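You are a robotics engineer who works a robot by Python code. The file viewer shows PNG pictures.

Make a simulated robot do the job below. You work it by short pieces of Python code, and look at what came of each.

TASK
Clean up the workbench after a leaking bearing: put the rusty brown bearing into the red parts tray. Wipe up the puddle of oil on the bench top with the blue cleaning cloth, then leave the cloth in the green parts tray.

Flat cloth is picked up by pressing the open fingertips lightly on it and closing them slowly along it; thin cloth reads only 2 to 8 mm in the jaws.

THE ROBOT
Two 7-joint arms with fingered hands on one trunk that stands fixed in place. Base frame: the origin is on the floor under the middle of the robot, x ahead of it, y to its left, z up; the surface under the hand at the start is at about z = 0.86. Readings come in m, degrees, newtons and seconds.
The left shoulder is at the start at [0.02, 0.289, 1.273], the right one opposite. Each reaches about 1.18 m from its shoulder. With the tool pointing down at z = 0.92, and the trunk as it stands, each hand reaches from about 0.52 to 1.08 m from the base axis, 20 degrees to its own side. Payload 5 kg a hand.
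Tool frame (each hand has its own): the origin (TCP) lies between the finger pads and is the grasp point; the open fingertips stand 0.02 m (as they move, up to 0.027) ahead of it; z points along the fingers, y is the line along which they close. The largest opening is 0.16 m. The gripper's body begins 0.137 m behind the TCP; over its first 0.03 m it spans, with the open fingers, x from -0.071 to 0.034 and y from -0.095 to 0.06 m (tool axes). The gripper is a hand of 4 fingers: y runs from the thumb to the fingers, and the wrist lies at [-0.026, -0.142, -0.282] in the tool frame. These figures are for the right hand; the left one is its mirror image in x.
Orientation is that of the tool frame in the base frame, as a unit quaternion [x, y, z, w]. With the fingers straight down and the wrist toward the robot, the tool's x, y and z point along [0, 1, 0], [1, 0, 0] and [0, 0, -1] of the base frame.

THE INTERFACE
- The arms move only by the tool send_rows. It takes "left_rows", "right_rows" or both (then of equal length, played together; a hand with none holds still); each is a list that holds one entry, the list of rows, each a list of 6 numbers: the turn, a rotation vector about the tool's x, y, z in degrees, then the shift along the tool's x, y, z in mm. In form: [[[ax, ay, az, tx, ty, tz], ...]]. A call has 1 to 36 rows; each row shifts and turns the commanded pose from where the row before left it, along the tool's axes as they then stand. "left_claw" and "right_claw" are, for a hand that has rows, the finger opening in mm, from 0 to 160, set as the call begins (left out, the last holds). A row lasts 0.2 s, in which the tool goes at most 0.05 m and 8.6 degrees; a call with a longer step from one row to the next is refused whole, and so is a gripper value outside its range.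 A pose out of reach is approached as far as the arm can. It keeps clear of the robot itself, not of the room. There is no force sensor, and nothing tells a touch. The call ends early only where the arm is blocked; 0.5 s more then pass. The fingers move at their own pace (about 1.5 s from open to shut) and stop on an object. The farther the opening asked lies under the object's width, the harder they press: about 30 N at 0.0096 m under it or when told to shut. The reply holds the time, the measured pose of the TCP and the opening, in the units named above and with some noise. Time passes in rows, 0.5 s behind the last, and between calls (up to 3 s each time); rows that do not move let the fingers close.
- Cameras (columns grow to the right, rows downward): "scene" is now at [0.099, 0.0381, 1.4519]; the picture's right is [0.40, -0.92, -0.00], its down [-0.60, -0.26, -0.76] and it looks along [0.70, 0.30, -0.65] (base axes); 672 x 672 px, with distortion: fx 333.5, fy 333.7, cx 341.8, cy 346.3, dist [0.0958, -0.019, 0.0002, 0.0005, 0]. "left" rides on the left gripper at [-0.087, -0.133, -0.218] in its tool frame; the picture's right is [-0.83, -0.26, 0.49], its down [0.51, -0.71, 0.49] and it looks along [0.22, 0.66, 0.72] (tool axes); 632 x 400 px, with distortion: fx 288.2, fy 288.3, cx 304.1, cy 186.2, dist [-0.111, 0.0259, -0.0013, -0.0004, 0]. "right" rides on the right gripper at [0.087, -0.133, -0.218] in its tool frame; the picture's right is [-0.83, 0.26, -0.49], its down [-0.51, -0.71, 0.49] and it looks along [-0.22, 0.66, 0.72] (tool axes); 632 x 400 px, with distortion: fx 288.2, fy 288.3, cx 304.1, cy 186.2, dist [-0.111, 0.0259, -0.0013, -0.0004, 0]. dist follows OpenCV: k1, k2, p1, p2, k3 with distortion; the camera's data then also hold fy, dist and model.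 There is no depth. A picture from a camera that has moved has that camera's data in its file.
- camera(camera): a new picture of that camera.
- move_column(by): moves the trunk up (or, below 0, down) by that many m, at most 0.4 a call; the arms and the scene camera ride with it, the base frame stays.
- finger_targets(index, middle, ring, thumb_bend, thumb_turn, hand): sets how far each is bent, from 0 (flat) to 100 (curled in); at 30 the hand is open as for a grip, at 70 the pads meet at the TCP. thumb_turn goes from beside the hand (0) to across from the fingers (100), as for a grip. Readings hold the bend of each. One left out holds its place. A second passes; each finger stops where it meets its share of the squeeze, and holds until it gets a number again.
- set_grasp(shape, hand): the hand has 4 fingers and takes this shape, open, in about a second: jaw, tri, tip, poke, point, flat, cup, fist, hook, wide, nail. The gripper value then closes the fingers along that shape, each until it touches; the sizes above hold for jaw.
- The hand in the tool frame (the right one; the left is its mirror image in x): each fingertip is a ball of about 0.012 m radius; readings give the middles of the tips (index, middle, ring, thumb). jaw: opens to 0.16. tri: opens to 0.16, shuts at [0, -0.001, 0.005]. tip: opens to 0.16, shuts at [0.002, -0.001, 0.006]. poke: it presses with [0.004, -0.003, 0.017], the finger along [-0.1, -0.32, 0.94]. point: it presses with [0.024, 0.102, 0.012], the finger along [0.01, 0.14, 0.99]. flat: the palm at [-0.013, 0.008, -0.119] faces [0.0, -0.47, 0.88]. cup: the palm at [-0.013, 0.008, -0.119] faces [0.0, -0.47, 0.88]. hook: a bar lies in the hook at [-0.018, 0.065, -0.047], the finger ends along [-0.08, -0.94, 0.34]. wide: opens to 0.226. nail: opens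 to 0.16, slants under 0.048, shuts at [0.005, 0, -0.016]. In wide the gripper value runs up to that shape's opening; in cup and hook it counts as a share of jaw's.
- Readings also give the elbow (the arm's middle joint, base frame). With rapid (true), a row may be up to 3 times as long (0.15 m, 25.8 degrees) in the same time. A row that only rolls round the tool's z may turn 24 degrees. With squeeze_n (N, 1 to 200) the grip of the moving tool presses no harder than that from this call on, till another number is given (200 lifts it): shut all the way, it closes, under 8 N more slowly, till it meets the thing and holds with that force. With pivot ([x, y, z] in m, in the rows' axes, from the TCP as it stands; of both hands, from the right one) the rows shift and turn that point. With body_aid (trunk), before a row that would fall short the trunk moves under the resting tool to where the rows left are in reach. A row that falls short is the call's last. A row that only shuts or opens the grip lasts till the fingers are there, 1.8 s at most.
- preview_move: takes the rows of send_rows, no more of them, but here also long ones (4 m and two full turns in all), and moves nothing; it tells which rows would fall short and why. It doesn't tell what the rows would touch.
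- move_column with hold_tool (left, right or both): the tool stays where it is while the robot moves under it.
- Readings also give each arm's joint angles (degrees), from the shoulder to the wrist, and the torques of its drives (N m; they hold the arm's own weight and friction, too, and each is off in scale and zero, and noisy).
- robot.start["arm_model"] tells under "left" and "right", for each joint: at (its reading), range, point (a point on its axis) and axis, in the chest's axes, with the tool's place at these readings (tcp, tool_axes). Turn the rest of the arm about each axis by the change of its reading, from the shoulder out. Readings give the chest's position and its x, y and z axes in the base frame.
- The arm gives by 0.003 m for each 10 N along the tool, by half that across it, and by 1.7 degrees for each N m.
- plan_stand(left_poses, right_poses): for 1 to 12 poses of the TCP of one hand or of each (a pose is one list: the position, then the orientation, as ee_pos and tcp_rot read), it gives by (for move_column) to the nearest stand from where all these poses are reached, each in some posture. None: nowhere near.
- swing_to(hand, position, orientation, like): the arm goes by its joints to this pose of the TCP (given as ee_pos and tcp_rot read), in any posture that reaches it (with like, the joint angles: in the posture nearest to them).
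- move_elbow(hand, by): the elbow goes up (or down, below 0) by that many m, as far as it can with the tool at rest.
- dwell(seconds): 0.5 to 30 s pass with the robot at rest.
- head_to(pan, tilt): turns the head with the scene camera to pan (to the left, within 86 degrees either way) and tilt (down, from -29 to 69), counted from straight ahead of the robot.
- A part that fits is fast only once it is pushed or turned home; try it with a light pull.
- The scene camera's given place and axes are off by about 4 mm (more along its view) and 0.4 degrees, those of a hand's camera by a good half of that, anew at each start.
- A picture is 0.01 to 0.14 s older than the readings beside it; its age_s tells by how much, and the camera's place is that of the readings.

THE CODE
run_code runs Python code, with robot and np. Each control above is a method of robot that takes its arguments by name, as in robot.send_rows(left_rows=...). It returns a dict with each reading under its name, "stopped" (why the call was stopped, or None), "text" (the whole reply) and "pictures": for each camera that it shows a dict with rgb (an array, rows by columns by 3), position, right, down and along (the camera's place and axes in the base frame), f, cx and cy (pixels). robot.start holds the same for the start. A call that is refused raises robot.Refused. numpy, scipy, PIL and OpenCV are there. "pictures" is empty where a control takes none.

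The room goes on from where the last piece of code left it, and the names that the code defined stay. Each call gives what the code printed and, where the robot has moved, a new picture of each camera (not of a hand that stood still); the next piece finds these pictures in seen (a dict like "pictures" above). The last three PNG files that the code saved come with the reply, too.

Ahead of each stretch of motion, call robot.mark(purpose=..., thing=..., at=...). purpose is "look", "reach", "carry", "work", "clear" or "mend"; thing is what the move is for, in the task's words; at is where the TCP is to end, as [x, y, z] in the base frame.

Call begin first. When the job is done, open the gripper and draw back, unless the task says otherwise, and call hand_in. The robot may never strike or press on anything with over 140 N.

Request:
begin()

```text
The code runs in /workdir/runs/start0.
clock: 0.0
left_ee_pos: [0.4476, 0.5758, 1.0387]
left_tcp_rot: [0.707, 0.707, -0.001, 0.0]
left_grip_width: 0.1596
left_shape: jaw
left_bend: [30.0, 30.0, 30.0, 30.0, 97.0]
left_fingertips: [[-0.0112, 0.0913, 0.0054], [0.0192, 0.0922, 0.0061], [0.048, 0.0927, 0.0004], [-0.0003, -0.093, 0.0035]]
left_joint angles: [160.5, 11.3, -48.7, 131.4, -88.2, 34.0, 49.1]
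left_joint torques: [25.38, -16.69, -2.13, -12.52, 1.64, 2.64, 0.31]
left_elbow: [0.185, 0.4001, 1.6749]
right_ee_pos: [0.7827, 0.0031, 1.054]
right_tcp_rot: [0.708, 0.707, -0.001, -0.001]
right_grip_width: 0.1596
right_shape: jaw
right_bend: [30.0, 30.0, 30.0, 30.0, 97.0]
right_fingertips: [[0.0117, 0.0903, 0.0051], [-0.0194, 0.0921, 0.0065], [-0.0483, 0.0928, -0.0005], [0.0001, -0.0931, 0.0023]]
right_joint angles: [126.4, 6.6, 46.4, 87.6, 91.0, 46.2, -99.0]
right_joint torques: [47.07, 6.83, 16.19, -16.68, -2.51, -0.94, 0.39]
right_elbow: [0.3926, -0.3173, 1.5206]
trunk travel left (down, up): [-0.275, 0.415]
chest position: [0.0086, 0.0045, 1.2721]
chest axes: [[1.0, 0.0, -0.0069], [0.0, 1.0, -0.0027], [0.0069, 0.0027, 1.0]]
head pan, tilt: [23.5, 40.2]
at 0 s; pictures: scene, right, left
```

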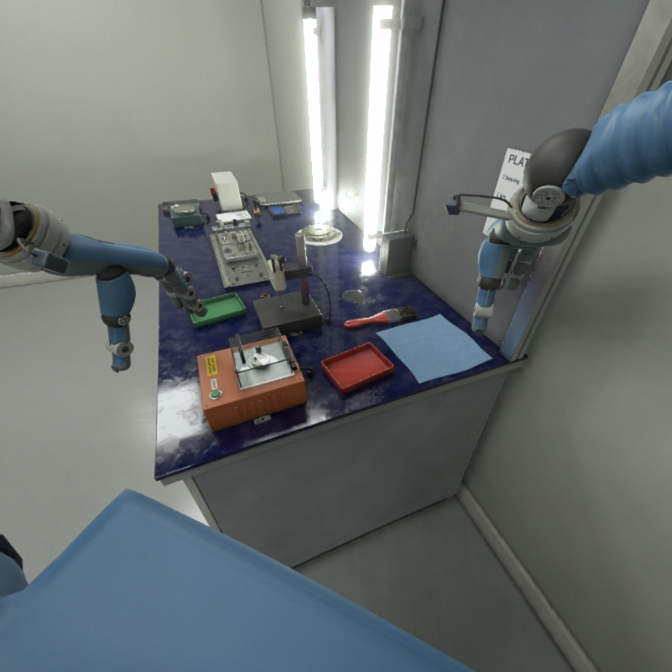

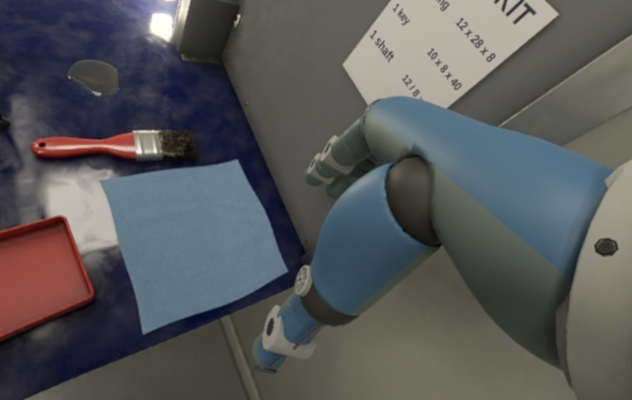

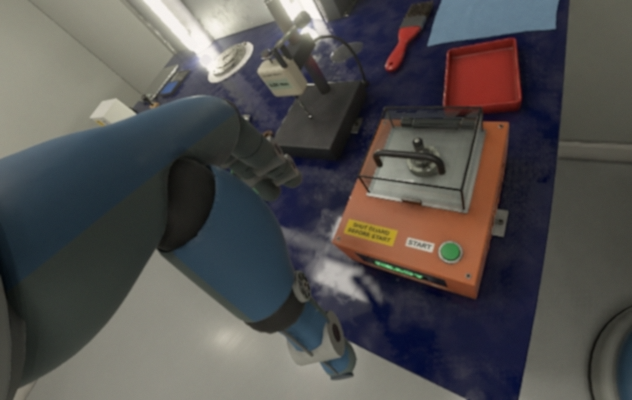

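```python
import cv2, numpy as np
from PIL import Image
print(robot.start.keys())
P=robot.start['pictures']
for k,v in P.items():
    print(k,{a:(b if a!='rgb' else b.shape) for a,b in v.items()})
def crop(pic,box,s,name):
    im=Image.fromarray(np.asarray(pic['rgb']).astype(np.uint8)).crop(box)
    im=im.resize((im.width*s,im.height*s),Image.BICUBIC); im.save(name)
crop(P['scene'],(150,160,420,430),4,'a.png')
crop(P['scene'],(230,240,350,360),8,'b.png')
crop(P['left'],(180,0,480,200),4,'c.png')
print(robot.start['arm_model'])
```

```text
dict_keys(['stopped', 'text', 'clock', 'left_ee_pos', 'left_tcp_rot', 'left_grip_width', 'left_shape', 'left_bend', 'left_fingertips', 'left_joint angles', 'left_joint torques', 'left_elbow', 'right_ee_pos', 'right_tcp_rot', 'right_grip_width', 'right_shape', 'right_bend', 'right_fingertips', 'right_joint angles', 'right_joint torques', 'right_elbow', 'trunk travel left (down, up)', 'chest position', 'chest axes', 'head pan, tilt', 'pictures', 'arm_model'])
scene {'position': array([0.099 , 0.0381, 1.4519]), 'right': array([ 3.980e-01, -9.174e-01, -2.000e-04]), 'down': array([-0.5973, -0.2589, -0.7591]), 'along': array([ 0.6963,  0.3023, -0.651 ]), 'f': 333.5, 'cx': 341.8, 'cy': 346.3, 'fy': 333.7, 'dist': array([ 0.0958, -0.019 ,  0.0002,  0.0005,  0.    ]), 'model': 'radial', 'age_s': 0.043, 'rgb': (672, 672, 3)}
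right {'position': array([0.651 , 0.0911, 1.2725]), 'right': array([ 0.2583, -0.8345,  0.4867]), 'down': array([-0.7099, -0.5057, -0.4902]), 'along': array([ 0.6552, -0.2188, -0.723 ]), 'f': 288.2, 'cx': 304.1, 'cy': 186.2, 'fy': 288.3, 'dist': array([-0.111 ,  0.0259, -0.0013, -0.0004,  0.    ]), 'model': 'radial', 'age_s': 0.025, 'rgb': (400, 632, 3)}
left {'position': array([0.3139, 0.4895, 1.2578]), 'right': array([-0.2583, -0.835 , -0.4857]), 'down': array([-0.7097,  0.5052, -0.4911]), 'along': array([ 0.6555,  0.2179, -0.723 ]), 'f': 288.2, 'cx': 304.1, 'cy': 186.2, 'fy': 288.3, 'dist': array([-0.111 ,  0.0259, -0.0013, -0.0004,  0.    ]), 'model': 'radial', 'age_s': 0.042, 'rgb': (400, 632, 3)}
{'left': {'at': [160.46, 11.25, -48.74, 131.45, -88.19, 33.97, 49.08], 'range': [[-66.0, 170.0], [-23.0, 147.0], [-147.0, 147.0], [2.0, 144.0], [-164.0, 164.0], [-115.0, 115.0], [-172.0, 172.0]], 'point': [[0.0113, 0.2048, 0.0016], [0.0113, 0.2856, 0.0018], [0.0544, 0.3115, 0.1262], [0.175, 0.3973, 0.4042], [0.2253, 0.4755, 0.3041], [0.2865, 0.5951, 0.0576], [0.3202, 0.5952, 0.0141]], 'axis': [[0.0, -1.0, -0.0027], [-0.9447, -0.0009, 0.3279], [-0.3216, -0.1926, -0.9271], [-0.7524, 0.6465, 0.1267], [-0.218, -0.4258, 0.8781], [-0.5975, -0.6532, -0.4651], [-0.612, -0.0034, 0.7909]], 'slides': [False, False, False, False, False, False, False], 'tcp': [0.4326, 0.5698, -0.2226], 'tool_axes': [[-0.0002, 1.0, 0.0041], [0.9999, 0.0001, 0.0128], [0.0128, 0.0041, -0.9999]]}, 'right': {'at': [126.41, 6.62, 46.36, 87.65, 91.02, 46.18, -98.95], 'range': [[-66.0, 170.0], [-23.0, 147.0], [-147.0, 147.0], [2.0, 144.0], [-164.0, 164.0], [-115.0, 115.0], [-172.0, 172.0]], 'point': [[0.0113, -0.2117, 0.0004], [0.0113, -0.2925, 0.0002], [0.118, -0.3082, 0.08], [0.3836, -0.3198, 0.2488], [0.4781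, -0.2305, 0.2073], [0.622, -0.0298, 0.0737], [0.6556, -0.0296, 0.0302]], 'axis': [[0.0, -1.0, -0.0027], [0.599, 0.0022, -0.8007], [0.7954, -0.1168, 0.5947], [-0.3698, 0.6838, 0.629], [0.5124, 0.7148, -0.4759], [-0.7815, 0.1584, -0.6035], [0.6117, 0.0035, -0.7911]], 'slides': [False, False, False, False, False, False, False], 'tcp': [0.7679, -0.0021, -0.2064], 'tool_axes': [[0.0001, 1.0, 0.0045], [0.9999, -0.0002, 0.0124], [0.0124, 0.0045, -0.9999]]}}
at 0 s; pictures: a.png, b.png, c.png
```

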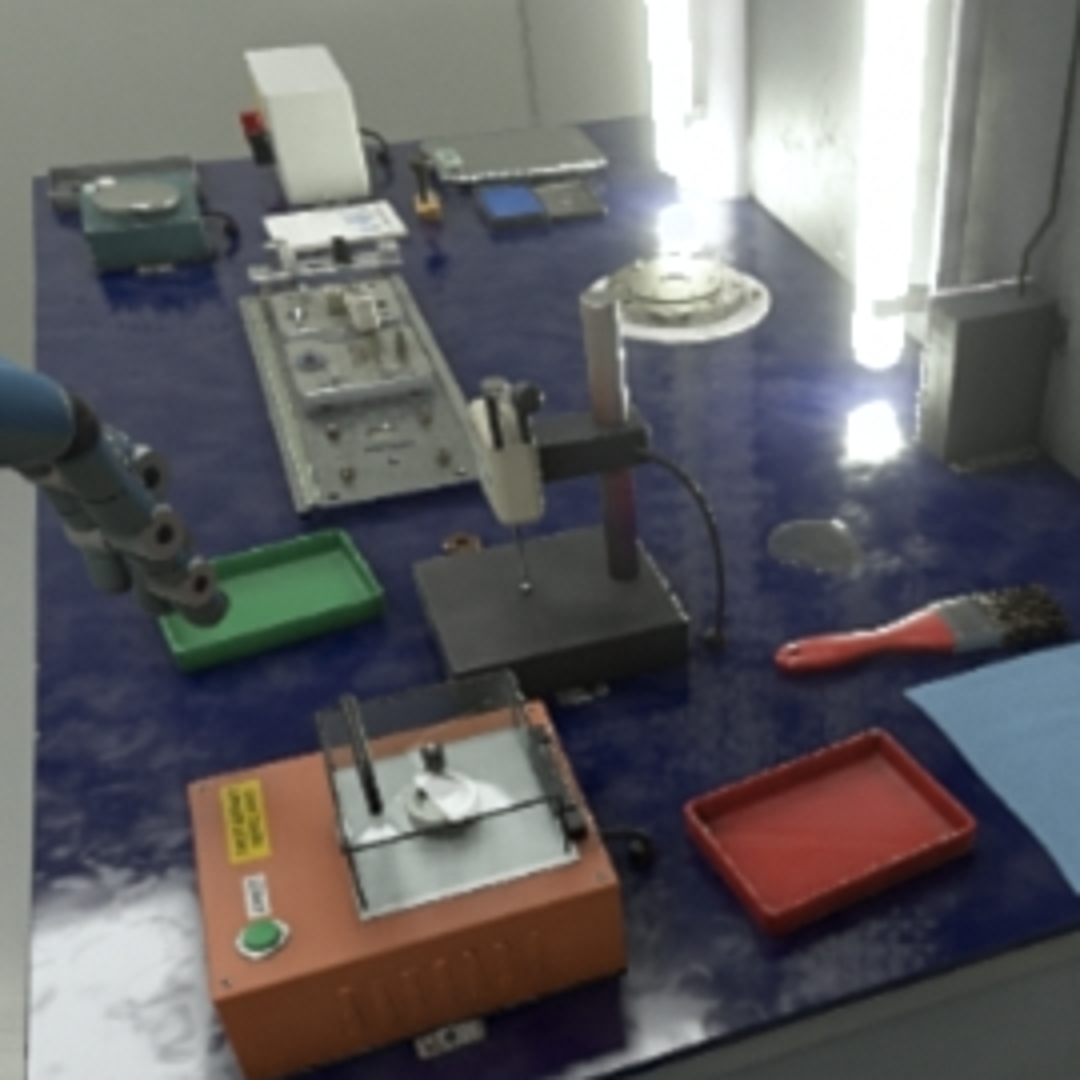

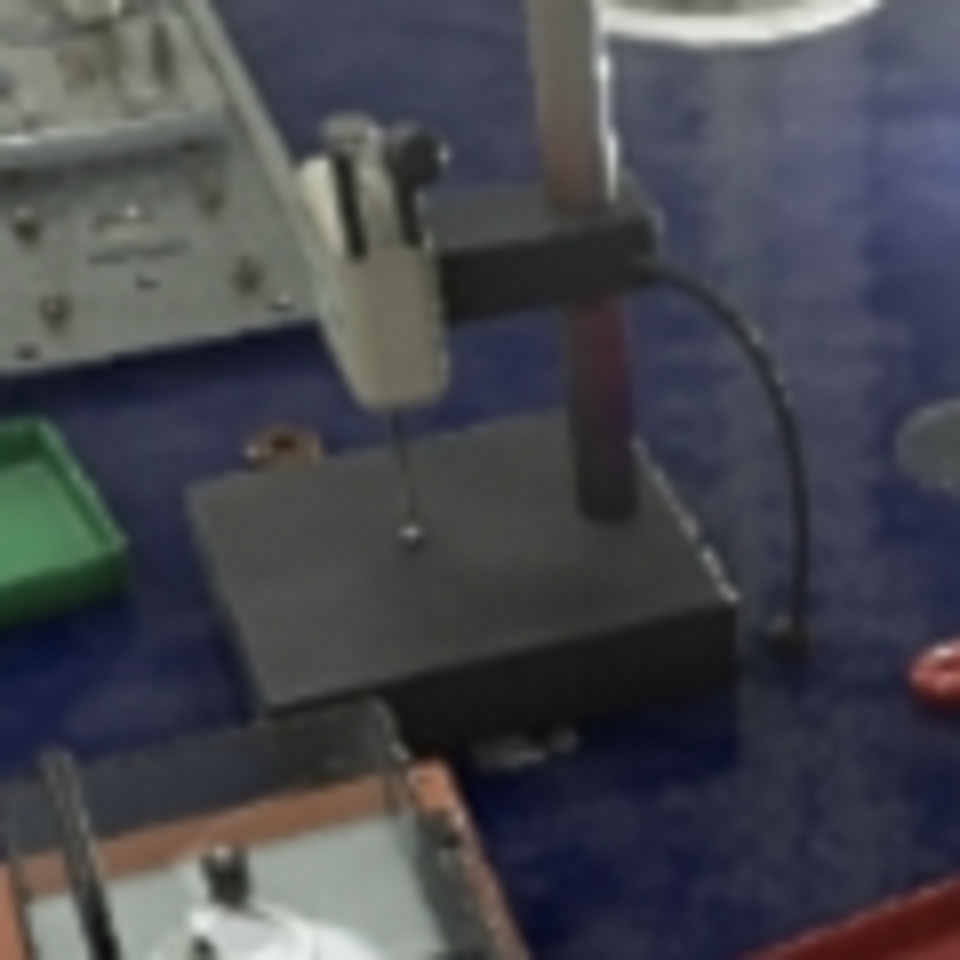

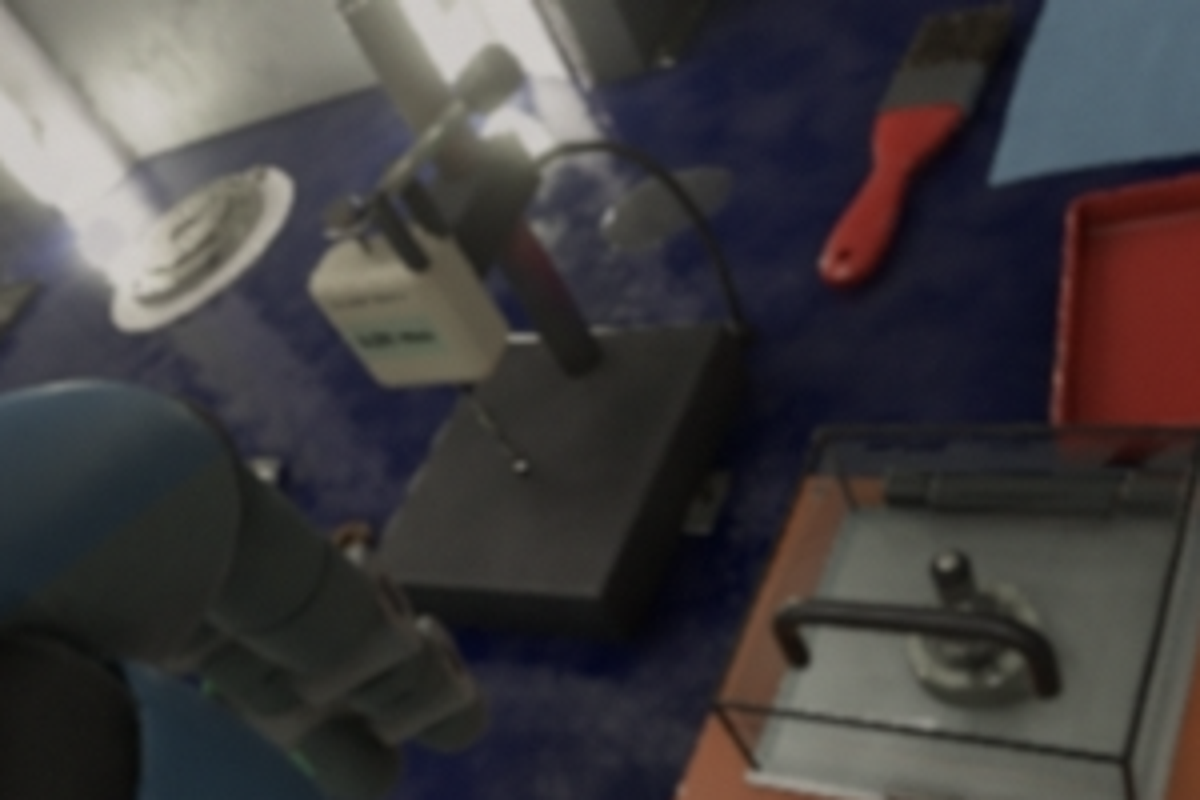

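```python
from scipy.spatial.transform import Rotation as Rot
def K(p): return np.array([[p['f'],0,p['cx']],[0,p.get('fy',p['f']),p['cy']],[0,0,1.]])
def Rc(p): return np.array([p['right'],p['down'],p['along']],float).T
def ray(p,u,v):
    x=cv2.undistortPointsIter(np.array([[[u,v]]],float),K(p),np.array(p['dist'],float),None,None,(3,100,1e-9))[0,0]
    d=Rc(p)@np.array([x[0],x[1],1.]); return np.array(p['position'],float),d/np.linalg.norm(d)
def onz(p,u,v,z=0.86):
    o,d=ray(p,u,v); return o+d*(z-o[2])/d[2]
def proj(p,X):
    X=np.atleast_2d(np.array(X,float)); c=(X-p['position'])@Rc(p)
    return cv2.projectPoints(c,np.zeros(3),np.zeros(3),K(p),np.array(p['dist'],float))[0][:,0]
def tri(*obs):
    A=np.zeros((3,3));b=np.zeros(3);rs=[]
    for p,u,v in obs:
        o,d=ray(p,u,v);M=np.eye(3)-np.outer(d,d);A+=M;b+=M@o;rs.append((o,M))
    X=np.linalg.solve(A,b); return X.round(4),[round(float(np.linalg.norm(M@(X-o))),4) for o,M in rs]
def ortho(p,z,xr,yr,res=0.001):
    xs=np.arange(xr[1],xr[0],-res); ys=np.arange(yr[1],yr[0],-res)
    Y,X=np.meshgrid(ys,xs); pts=np.stack([X.ravel(),Y.ravel(),np.full(X.size,z)],1)
    c=(pts-p['position'])@Rc(p); x=c[:,0]/c[:,2]; y=c[:,1]/c[:,2]; r2=x*x+y*y
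    k1,k2,p1,p2,k3=p['dist']; f=1+k1*r2+k2*r2*r2+k3*r2**3
    u=(x*f+2*p1*x*y+p2*(r2+2*x*x))*p['f']+p['cx']; v=(y*f+p1*(r2+2*y*y)+2*p2*x*y)*p['fy']+p['cy']
    bad=(c[:,2]<=0)|(r2>3); u[bad]=-10
    return cv2.remap(np.asarray(p['rgb']).astype(np.uint8),u.reshape(X.shape).astype(np.float32),v.reshape(X.shape).astype(np.float32),cv2.INTER_CUBIC)
def grid(im,xr,yr,res,step=0.05):
    im=im.copy()
    for x in np.arange(np.ceil(xr[0]/step)*step,xr[1],step):
        r=int(round((xr[1]-x)/res)); ov=im.copy(); cv2.line(ov,(0,r),(im.shape[1],r),(255,255,0),1); im=cv2.addWeighted(im,0.7,ov,0.3,0); cv2.putText(im,'%.2f'%x,(2,r-2),0,0.4,(255,255,0),1)
    for y in np.arange(np.ceil(yr[0]/step)*step,yr[1],step):
        c=int(round((yr[1]-y)/res)); ov=im.copy(); cv2.line(ov,(c,0),(c,im.shape[0]),(255,255,0),1); im=cv2.addWeighted(im,0.7,ov,0.3,0); cv2.putText(im,'%.2f'%y,(c+2,12),0,0.4,(255,255,0),1)
    return im
def sortho(p,z,xr,yr,res,name,step=0.05):
    Image.fromarray(grid(ortho(p,z,xr,yr,res),xr,yr,res,step)).save(name)
S0,R0,L0=P['scene'],P['right'],P['left']
xr=(0.3,1.25);yr=(-0.15,0.85)
sortho(S0,0.86,xr,yr,0.001,'a.png');sortho(R0,0.86,xr,yr,0.001,'b.png');sortho(L0,0.86,xr,yr,0.001,'c.png')
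print('bearing',tri((S0,230+285/8-.5,240+447/8-.5),(L0,180+352/4-.5,540/4-.5)))
print('cloth corner',tri((S0,150+905/4-.5,160+692/4-.5),(L0,180+988/4-.5,185/4-.5),(R0,100,181)))
```

```text
bearing (array([0.8727, 0.6495, 0.8611]), [0.0039, 0.0039])
cloth corner (array([0.8349, 0.2509, 0.8562]), [0.0027, 0.0029, 0.0006])
at 0 s; pictures: a.png, b.png, c.png
```

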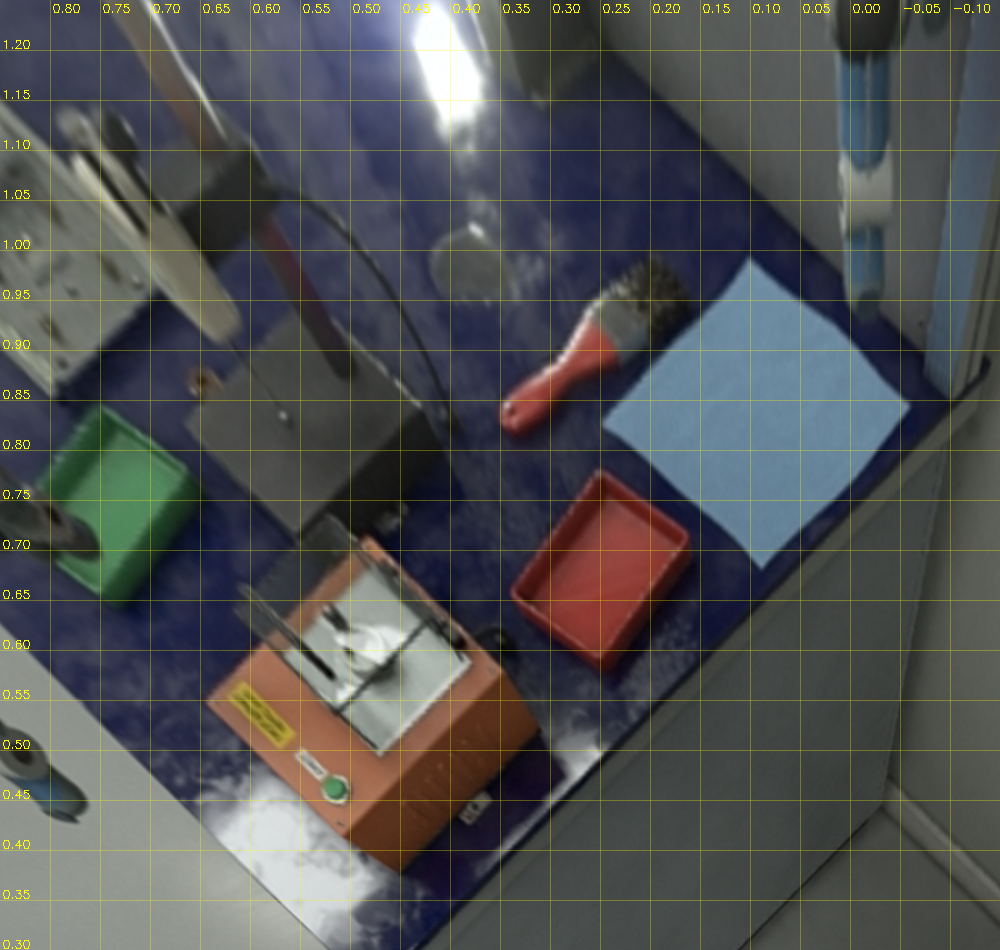

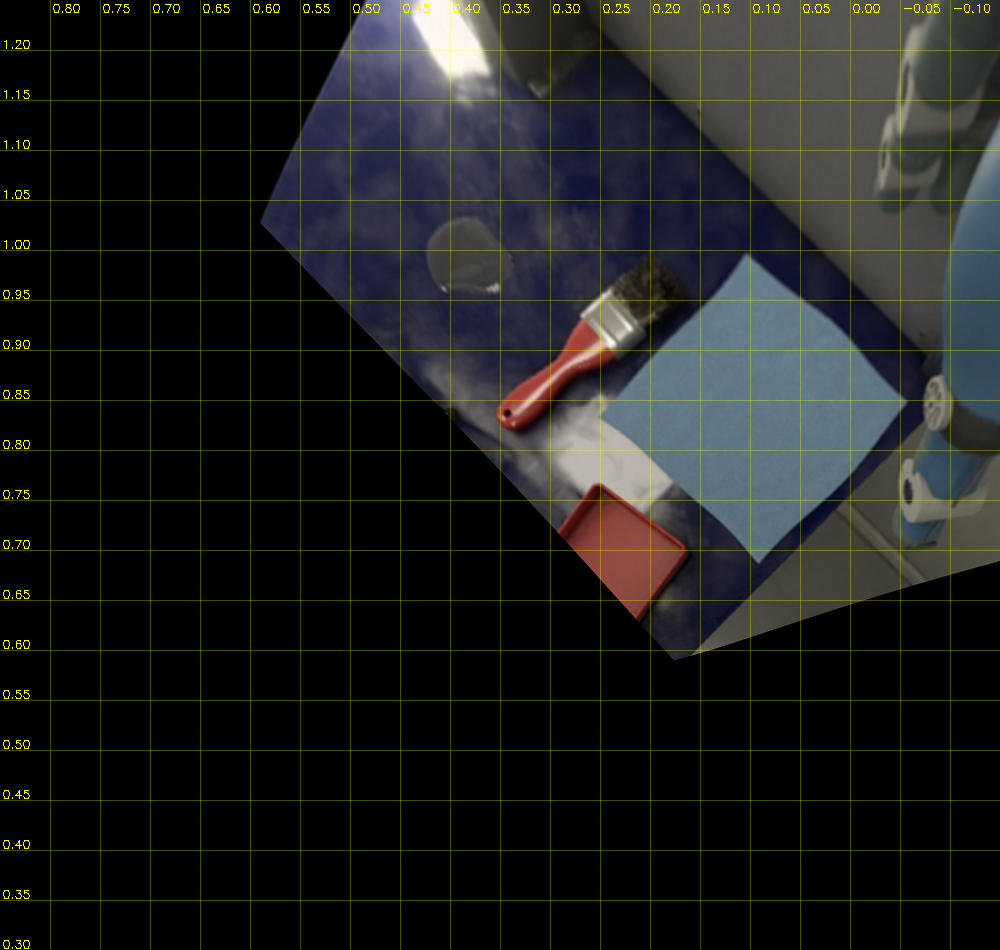

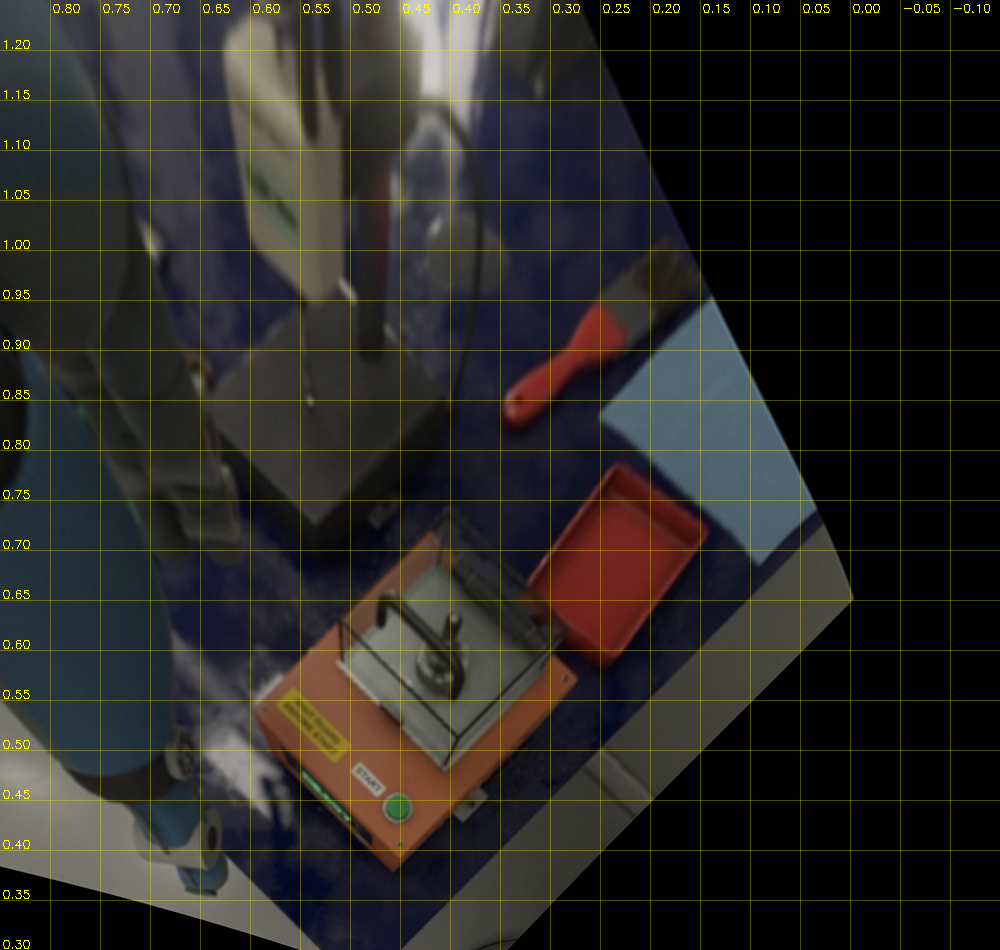

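```python
def sb(x,y): return (S0,230+x/8-.5,240+y/8-.5)
def sa(x,y): return (S0,150+x/4-.5,160+y/4-.5)
def lc(x,y): return (L0,180+x/4-.5,y/4-.5)
print('base corners',tri(sb(188,490),lc(365,572)),tri(sb(268,708),lc(603,597)),tri(sb(735,602),lc(730,322)))
print('probe tip',tri(sb(411,533),lc(520,466)))
print('col foot',tri(sb(607,505),lc(580,360)))
print('col top',tri(sa(600,297),lc(362,0)))
print('head knob',tri(sb(415,155),lc(490,78)),tri(sb(350,130),lc(345,215)))
print('head corners',tri(sb(300,170),lc(312,282)),tri(sb(365,405),lc(480,380)))
print('cable foot',tri(sb(790,635),lc(738,328)))
crop(S0,(170,200,420,450),5,'a.png')
crop(L0,(240,0,540,300),4,'b.png')
crop(S0,(300,130,560,390),4,'c.png')
```

```text
base corners (array([0.7914, 0.6332, 0.8944]), [0.0057, 0.0057]) (array([0.6871, 0.529 , 0.8916]), [0.0028, 0.0028]) (array([0.8048, 0.4085, 0.8939]), [0.0026, 0.0026])
probe tip (array([0.7913, 0.5348, 0.8991]), [0.0035, 0.0035])
col foot (array([0.8429, 0.4809, 0.896 ]), [0.0046, 0.0046])
col top (array([0.8389, 0.4792, 1.1066]), [0.0028, 0.0028])
head knob (array([0.7141, 0.4594, 1.0976]), [0.0033, 0.0033]) (array([0.7846, 0.5317, 1.0599]), [0.0028, 0.0028])
head corners (array([0.7929, 0.5602, 1.0389]), [0.0051, 0.0051]) (array([0.7601, 0.5239, 0.9734]), [0.0036, 0.0036])
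cable foot (array([0.8341, 0.4009, 0.864 ]), [0.0044, 0.0044])
at 0 s; pictures: a.png, b.png, c.png
```

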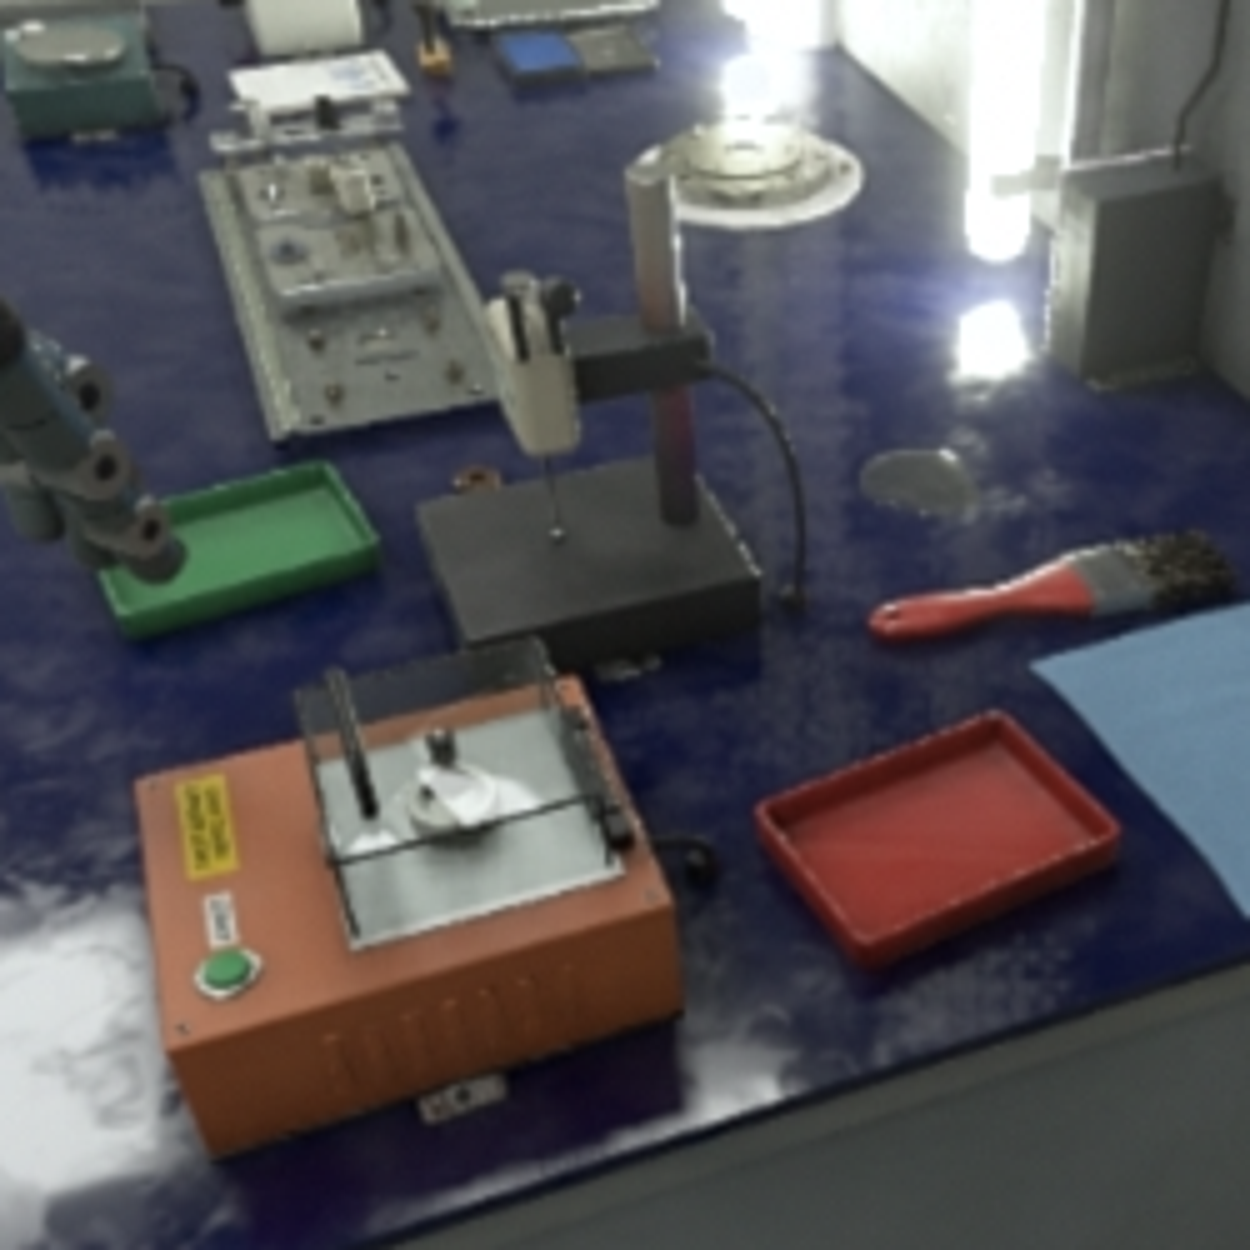

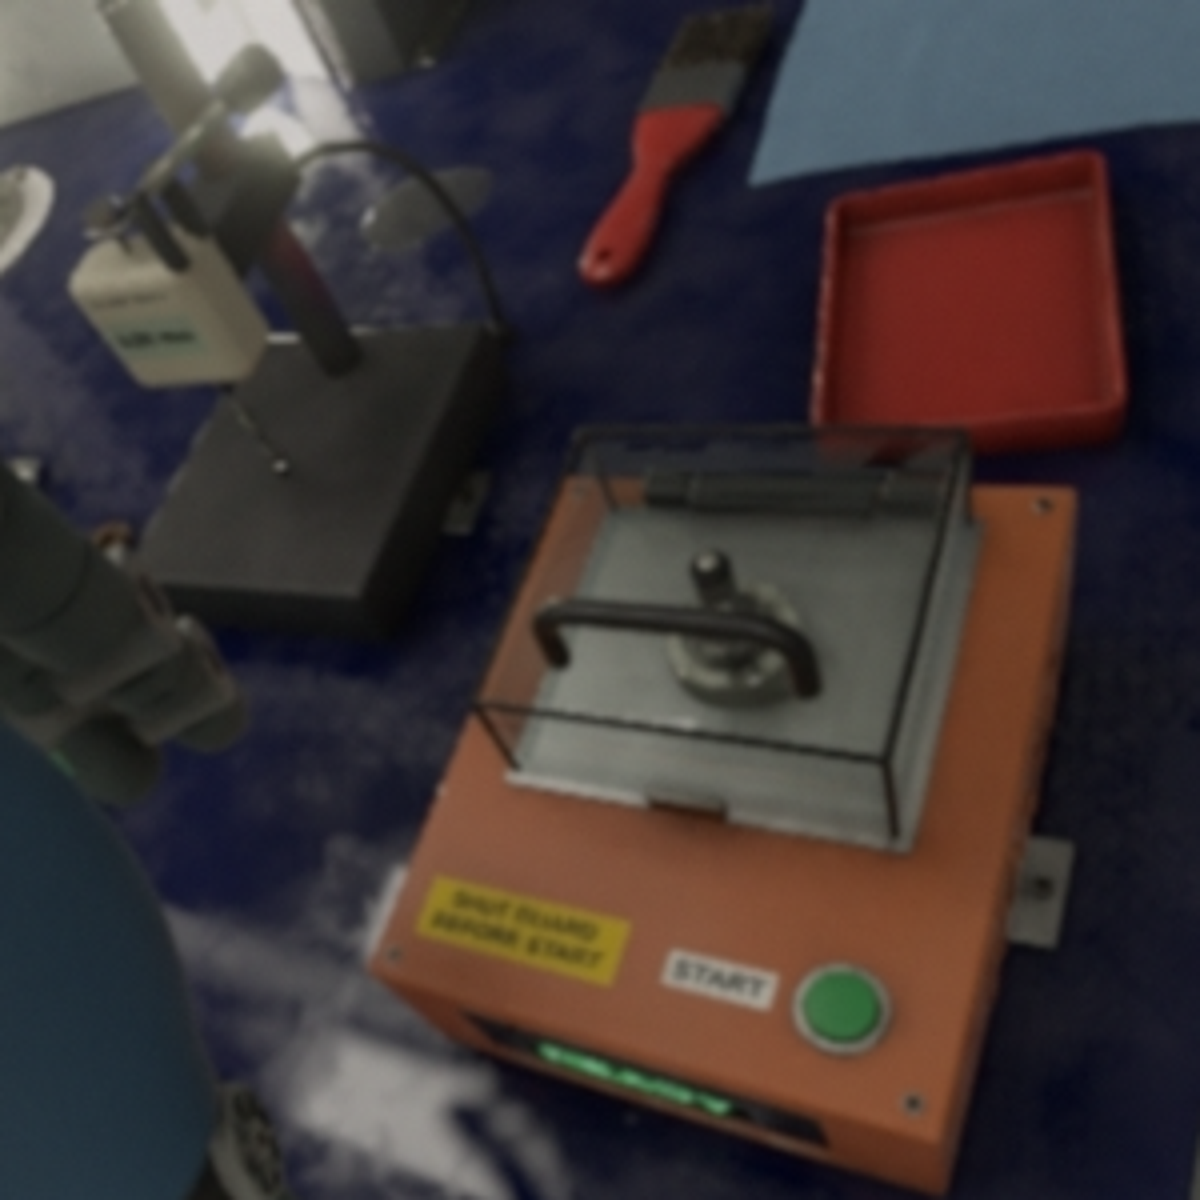

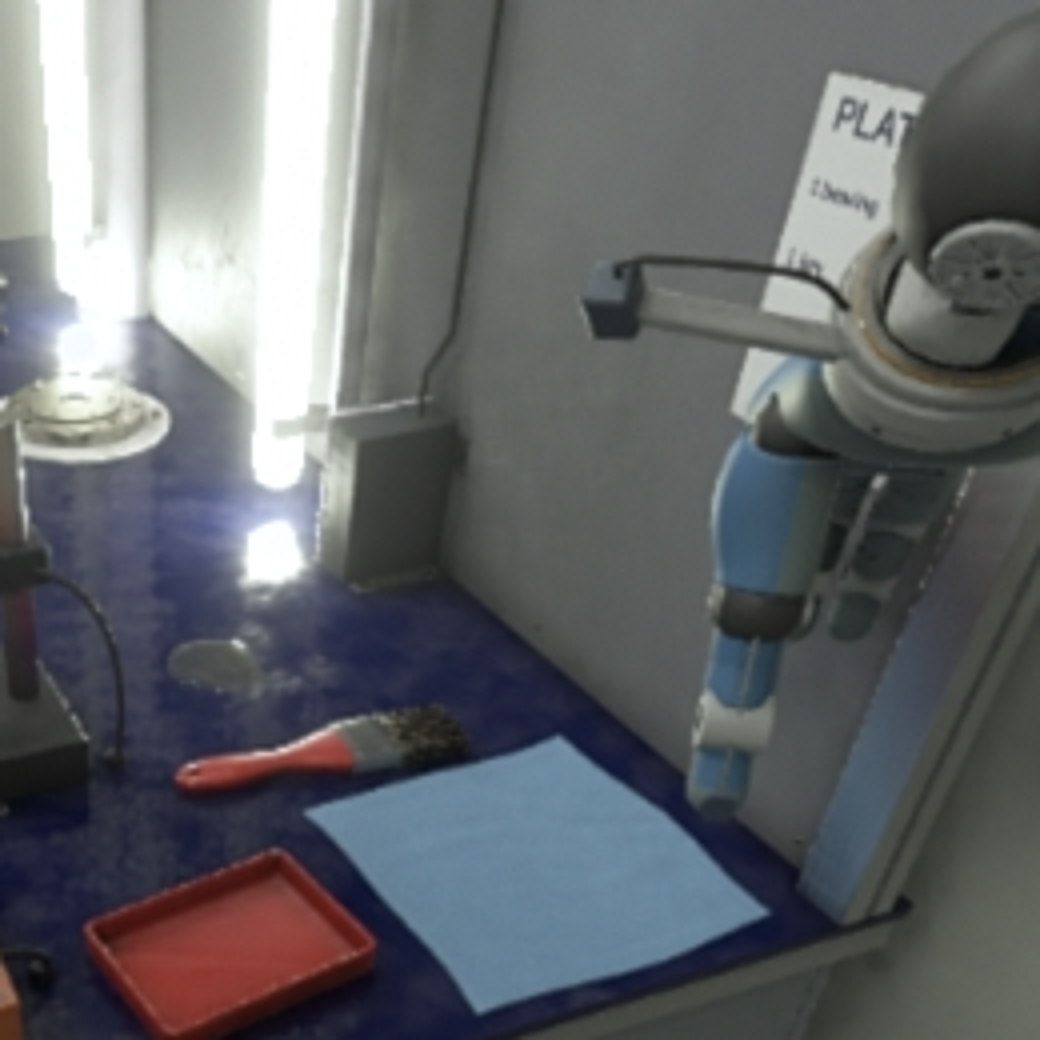

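```python
def s5(x,y): return (S0,170+x/5-.5,200+y/5-.5)
def l4(x,y): return (L0,240+x/4-.5,y/4-.5)
def uv(X): return np.round([(X[0]+X[1])/2**.5,(X[1]-X[0])/2**.5,X[2]],3)
print('guard',tri(s5(330,862),l4(886,760)),tri(s5(295,690),l4(478,705)),tri(s5(535,637),l4(578,430)),tri(s5(598,795),l4(965,432)))
print('handle',tri(s5(335,675),l4(548,608)),tri(s5(362,770),l4(803,645)))
print('machine',tri(s5(168,1047),l4(940,1140)),tri(s5(670,905),l4(1075,488)),tri(s5(135,780),l4(370,965)))
print('red',tri(s5(998,712),l4(828,200),(R0,64,216)),tri(s5(1120,828),l4(1103,150),(R0,94,294)),tri(s5(868,950),l4(1127,400)))
for n,q in dict(r1=(998,712),r2=(1120,828),r3=(868,950),r4=(755,808),g1=(328,460),g2=(380,540),g3=(130,625),g4=(90,540)).items():
    print(n,onz(*s5(*q),z=0.877).round(3))
print('wall floor',[uv(onz(S0,*q,z=0)) for q in [(460,497),(520,585),(575,665)]])
print('panel',[uv(onz(S0,300+x/4,130+y/4,z=0.857)) for x,y in [(440,570),(800,890),(850,925),(910,905),(360,590),(320,560)]])
print('lamp end',tri((S0,300+278/4,130+485/4),(R0,178,0)))

def Rth(th,tilt=0):
    t=np.radians(th); y=np.array([np.cos(t),np.sin(t),0]); z=np.array([0,0,-1.]); x=np.cross(y,z)
    return Rot.from_matrix(np.array([x,y,z]).T)*Rot.from_euler('x',tilt,degrees=True)
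from scipy.interpolate import CubicSpline, PchipInterpolator
from scipy.spatial.transform import Slerp
def path(p0,r0,way,vmax=0.04,wmax=7.0,n=None,ease=True):
    ps=np.array([p0]+[w[0] for w in way],float); rs=Rot.concatenate([r0]+[w[1] for w in way])
    d=np.maximum(np.linalg.norm(np.diff(ps,axis=0),axis=1)/vmax,np.degrees((rs[:-1].inv()*rs[1:]).magnitude())/wmax)+1e-6
    s=np.r_[0,np.cumsum(d)]; f=PchipInterpolator(s,ps); sl=Slerp(s,rs)
    ss=np.linspace(0,s[-1],600); pp=f(ss); rr=sl(np.clip(ss,0,s[-1]))
    c=np.r_[0,np.cumsum(np.maximum(np.linalg.norm(np.diff(pp,axis=0),axis=1)/vmax,np.degrees((rr[:-1].inv()*rr[1:]).magnitude())/wmax)+1e-9)]
    if n is None: n=int(np.ceil(c[-1]+(1.5 if ease else 0)))
    w=np.ones(n)
    if ease and n>=5: w[[0,-1]]=0.45; w[[1,-2]]=0.8
    t=np.clip(np.interp(np.cumsum(w)/w.sum()*c[-1],c,ss),0,s[-1])
    return [(f(x),sl(x)) for x in t]
def torows(p0,r0,poses):
    rows=[];p=np.array(p0,float);r=r0
    for q,s in poses:
        rows.append([float(a) for a in np.r_[np.degrees((r.inv()*s).as_rotvec()),r.inv().apply(q-p)*1000].round(3)]);p=q;r=s
    return rows
last=robot.start
def cur(h,r=None):
    r=r or last; return np.array(r[h+'_ee_pos']),Rot.from_quat(r[h+'_tcp_rot'])
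p0,r0=cur('left')
poses=path(p0,r0,[([0.66,0.69,1.04],Rth(-28)),([0.80,0.69,1.0],Rth(-43)),([0.862,0.654,0.945],Rth(-45))])
rows=torows(p0,r0,poses); print(len(rows))
pv=robot.preview_move(left_rows=[rows]); print(pv)
```

```text
guard (array([0.4522, 0.4212, 0.9779]), [0.0015, 0.0015]) (array([0.5354, 0.5036, 0.9767]), [0.0008, 0.0008]) (array([0.6141, 0.4282, 0.9765]), [0.0024, 0.0024]) (array([0.5288, 0.3445, 0.9773]), [0.0015, 0.0015])
handle (array([0.5309, 0.4719, 1.0011]), [0.0028, 0.0028]) (array([0.4818, 0.4238, 0.9999]), [0.0002, 0.0002])
machine (array([0.3799, 0.4561, 0.9269]), [0.0004, 0.0004]) (array([0.5238, 0.3113, 0.93  ]), [0.002, 0.002]) (array([0.5022, 0.5796, 0.9244]), [0.0025, 0.0025])
red (array([0.7639, 0.2462, 0.8769]), [0.0027, 0.0039, 0.0013]) (array([0.6992, 0.1591, 0.879 ]), [0.0015, 0.0019, 0.0027]) (array([0.5803, 0.2427, 0.875 ]), [0.0026, 0.0026])
r1 [0.76  0.245 0.877]
r2 [0.699 0.159 0.877]
r3 [0.575 0.242 0.877]
r4 [0.64  0.331 0.877]
g1 [0.826 0.729 0.877]
g2 [0.763 0.645 0.877]
g3 [0.637 0.72  0.877]
g4 [0.694 0.8   0.877]
wall floor [array([ 0.56 , -0.772,  0.   ]), array([ 0.237, -0.774, -0.   ]), array([ 0.029, -0.777,  0.   ])]
panel [array([ 1.035, -0.681,  0.857]), array([ 0.566, -0.675,  0.857]), array([ 0.528, -0.68 ,  0.857]), array([ 0.53 , -0.729,  0.857]), array([ 1.03 , -0.597,  0.857]), array([ 1.094, -0.589,  0.857])]
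lamp end (array([1.4194, 0.4797, 0.811 ]), [0.0012, 0.0012])
14
{'stopped': None, 'text': 'left hand would fall short: row 11, 12, 13, 14 (row 11: the arm is stretched; short by 0.004 m and 0.0 degrees; no clear posture reaches the last pose from here; it does with the tool turned by [21.0, -21.0, 0.0] degrees about the base axes; with body_aid the robot looks for a place from which the rows are in reach)\nleft fingertips at the last pose, as now bent (base frame): [[0.917, 0.581, 0.944], [0.939, 0.601, 0.943], [0.96, 0.621, 0.949], [0.794, 0.719, 0.946]]', 'left hand would fall short': 'row 11, 12, 13, 14 (row 11: the arm is stretched; short by 0.004 m and 0.0 degrees; no clear posture reaches the last pose from here; it does with the tool turned by [21.0, -21.0, 0.0] degrees about the base axes; with body_aid the robot looks for a place from which the rows are in reach)', 'left fingertips at the last pose, as now bent (base frame)': [[0.917, 0.581, 0.944], [0.939, 0.601, 0.943], [0.96, 0.621, 0.949], [0.794, 0.719, 0.946]], 'pictures': {}}
at 0 s; pictures: scene
```

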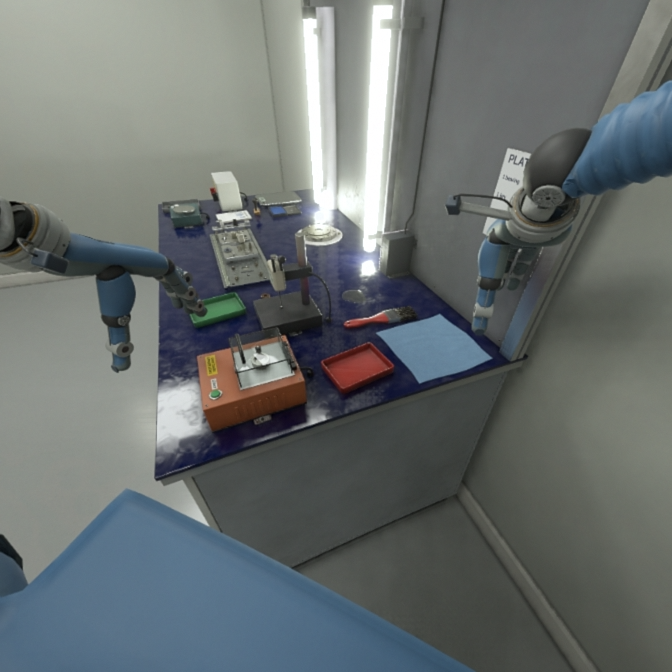

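```python
p0,r0=cur('left')
way=[([0.66,0.65,1.03],Rth(-8)),([0.81,0.662,0.98],Rth(-14)),([0.866,0.650,0.925],Rth(-15))]
poses=path(p0,r0,way)
rows=torows(p0,r0,poses); print(len(rows))
ext=torows(p0,r0,poses+[(np.array([0.875,0.655,0.89]),Rth(-15)),(np.array([0.875,0.655,0.855]),Rth(-15))])
print(robot.preview_move(left_rows=[ext])['text'])
for th in (0,20,30,45):
  for X in ([0.985,0.382,0.875],[1.02,0.41,0.875],[0.84,0.10,0.875],[0.73,0.724,0.92]):
    w=np.array(X)+Rth(th).apply([0.026,-0.142,-0.282]); print(th,X,w.round(3),np.linalg.norm(w-[0.02,0.289,1.273]).round(3))
pt=np.array(robot.start['arm_model']['left']['point']); print(np.linalg.norm(pt[3]-pt[1]),np.linalg.norm(pt[5]-pt[3]))
```

```text
14
every row is in reach
left fingertips at the last pose, as now bent (base frame): [[0.958, 0.62, 0.854], [0.967, 0.648, 0.853], [0.976, 0.676, 0.859], [0.784, 0.678, 0.856]]
0 [0.985, 0.382, 0.875] [0.843 0.408 1.157] 0.84
0 [1.02, 0.41, 0.875] [0.878 0.436 1.157] 0.878
0 [0.84, 0.1, 0.875] [0.698 0.126 1.157] 0.707
0 [0.73, 0.724, 0.92] [0.588 0.75  1.202] 0.735
20 [0.985, 0.382, 0.875] [0.843 0.358 1.157] 0.834
20 [1.02, 0.41, 0.875] [0.878 0.386 1.157] 0.871
20 [0.84, 0.1, 0.875] [0.698 0.076 1.157] 0.72
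20 [0.73, 0.724, 0.92] [0.588 0.7   1.202] 0.704
30 [0.985, 0.382, 0.875] [0.849 0.334 1.157] 0.838
30 [1.02, 0.41, 0.875] [0.884 0.362 1.157] 0.875
30 [0.84, 0.1, 0.875] [0.704 0.052 1.157] 0.733
30 [0.73, 0.724, 0.92] [0.594 0.676 1.202] 0.696
45 [0.985, 0.382, 0.875] [0.866 0.3   1.157] 0.854
45 [1.02, 0.41, 0.875] [0.901 0.328 1.157] 0.89
45 [0.84, 0.1, 0.875] [0.721 0.018 1.157] 0.761
45 [0.73, 0.724, 0.92] [0.611 0.642 1.202] 0.692
0.4485536088362237 0.4143532912865542
at 0 s; pictures: scene
```

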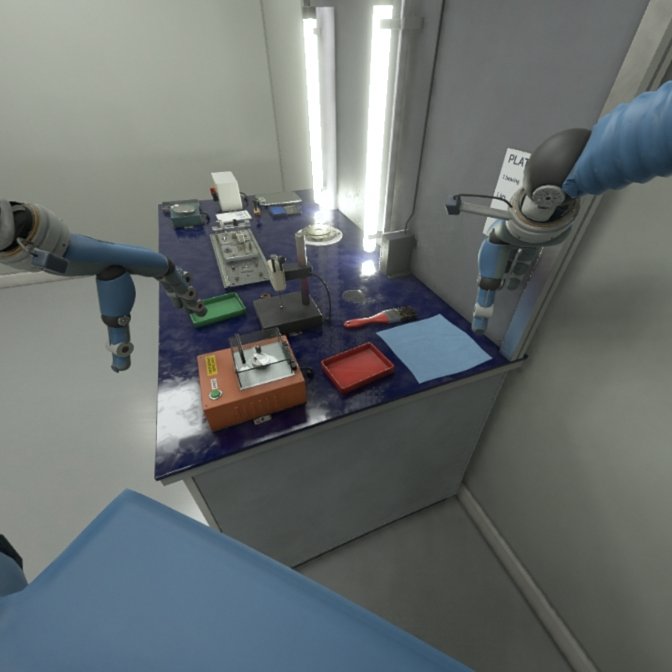

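```python
robot.mark(purpose='reach',thing='rusty brown bearing',at=[0.866,0.650,0.925])
last=robot.set_grasp(shape='nail',hand='left')
p0,r0=cur('left')
poses=path(p0,r0,way)
last=robot.send_rows(left_rows=[torows(p0,r0,poses)],left_claw=42)
print(last['text'])
```

```text
clock: 5.3
left_ee_pos: [0.8654, 0.6496, 0.9283]
left_tcp_rot: [0.795, 0.607, 0.001, 0.002]
left_grip_width: 0.04
left_shape: nail
left_bend: [70.0, 93.0, 95.0, 43.0, 100.0]
left_fingertips: [[-0.0039, 0.0337, -0.0149], [0.0152, -0.0061, -0.0736], [0.0448, -0.011, -0.0877], [-0.0031, -0.0349, -0.0169]]
left_joint angles: [105.8, 18.7, -37.3, 45.7, -104.7, 52.4, 98.8]
left_joint torques: [55.62, -6.52, -7.2, -18.34, 2.91, -0.28, 0.28]
left_elbow: [0.4286, 0.449, 1.3599]
right_ee_pos: [0.7819, 0.0034, 1.0538]
right_tcp_rot: [0.708, 0.707, -0.002, -0.001]
right_grip_width: 0.1596
right_shape: jaw
right_bend: [30.0, 30.0, 30.0, 30.0, 97.0]
right_fingertips: [[0.0117, 0.0903, 0.0051], [-0.0194, 0.0921, 0.0065], [-0.0483, 0.0928, -0.0005], [0.0001, -0.0931, 0.0023]]
right_joint angles: [126.8, 6.8, 46.3, 88.3, 90.9, 46.2, -98.6]
right_joint torques: [45.75, 5.21, 16.35, -17.55, -2.63, -0.79, 0.32]
right_elbow: [0.3929, -0.3195, 1.5213]
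left joints allow a turn about the tool's z of: [10.0, -60.0]
trunk travel left (down, up): [-0.275, 0.415]
chest position: [0.0125, 0.0041, 1.2731]
chest axes: [[1.0, -0.0001, -0.0093], [0.0, 1.0, -0.0032], [0.0093, 0.0032, 1.0]]
head pan, tilt: [23.5, 40.2]
at 5 s; pictures: scene, left
```

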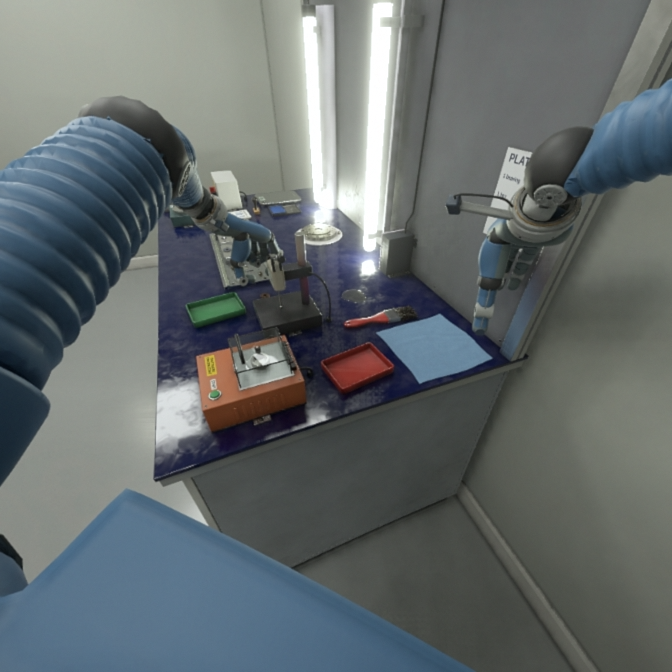

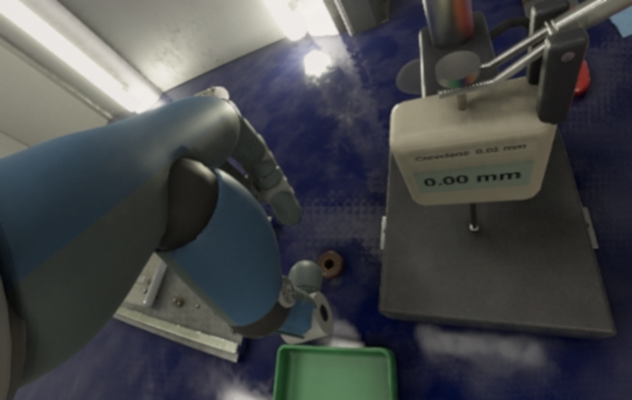

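```python
L1=seen['left'];S1=seen['scene']
print(L1['position'],L1['along'])
crop(L1,(280,220,380,320),10,'a.png')
sortho(L1,0.865,(0.82,0.92),(0.60,0.70),0.0001,'b.png',0.01)
sortho(L1,0.877,(0.62,1.02),(0.45,0.85),0.0004,'c.png',0.05)
```

```text
[0.7138 0.6006 1.145 ] [ 0.692   0.0379 -0.7209]
at 5 s; pictures: a.png, b.png, c.png
```

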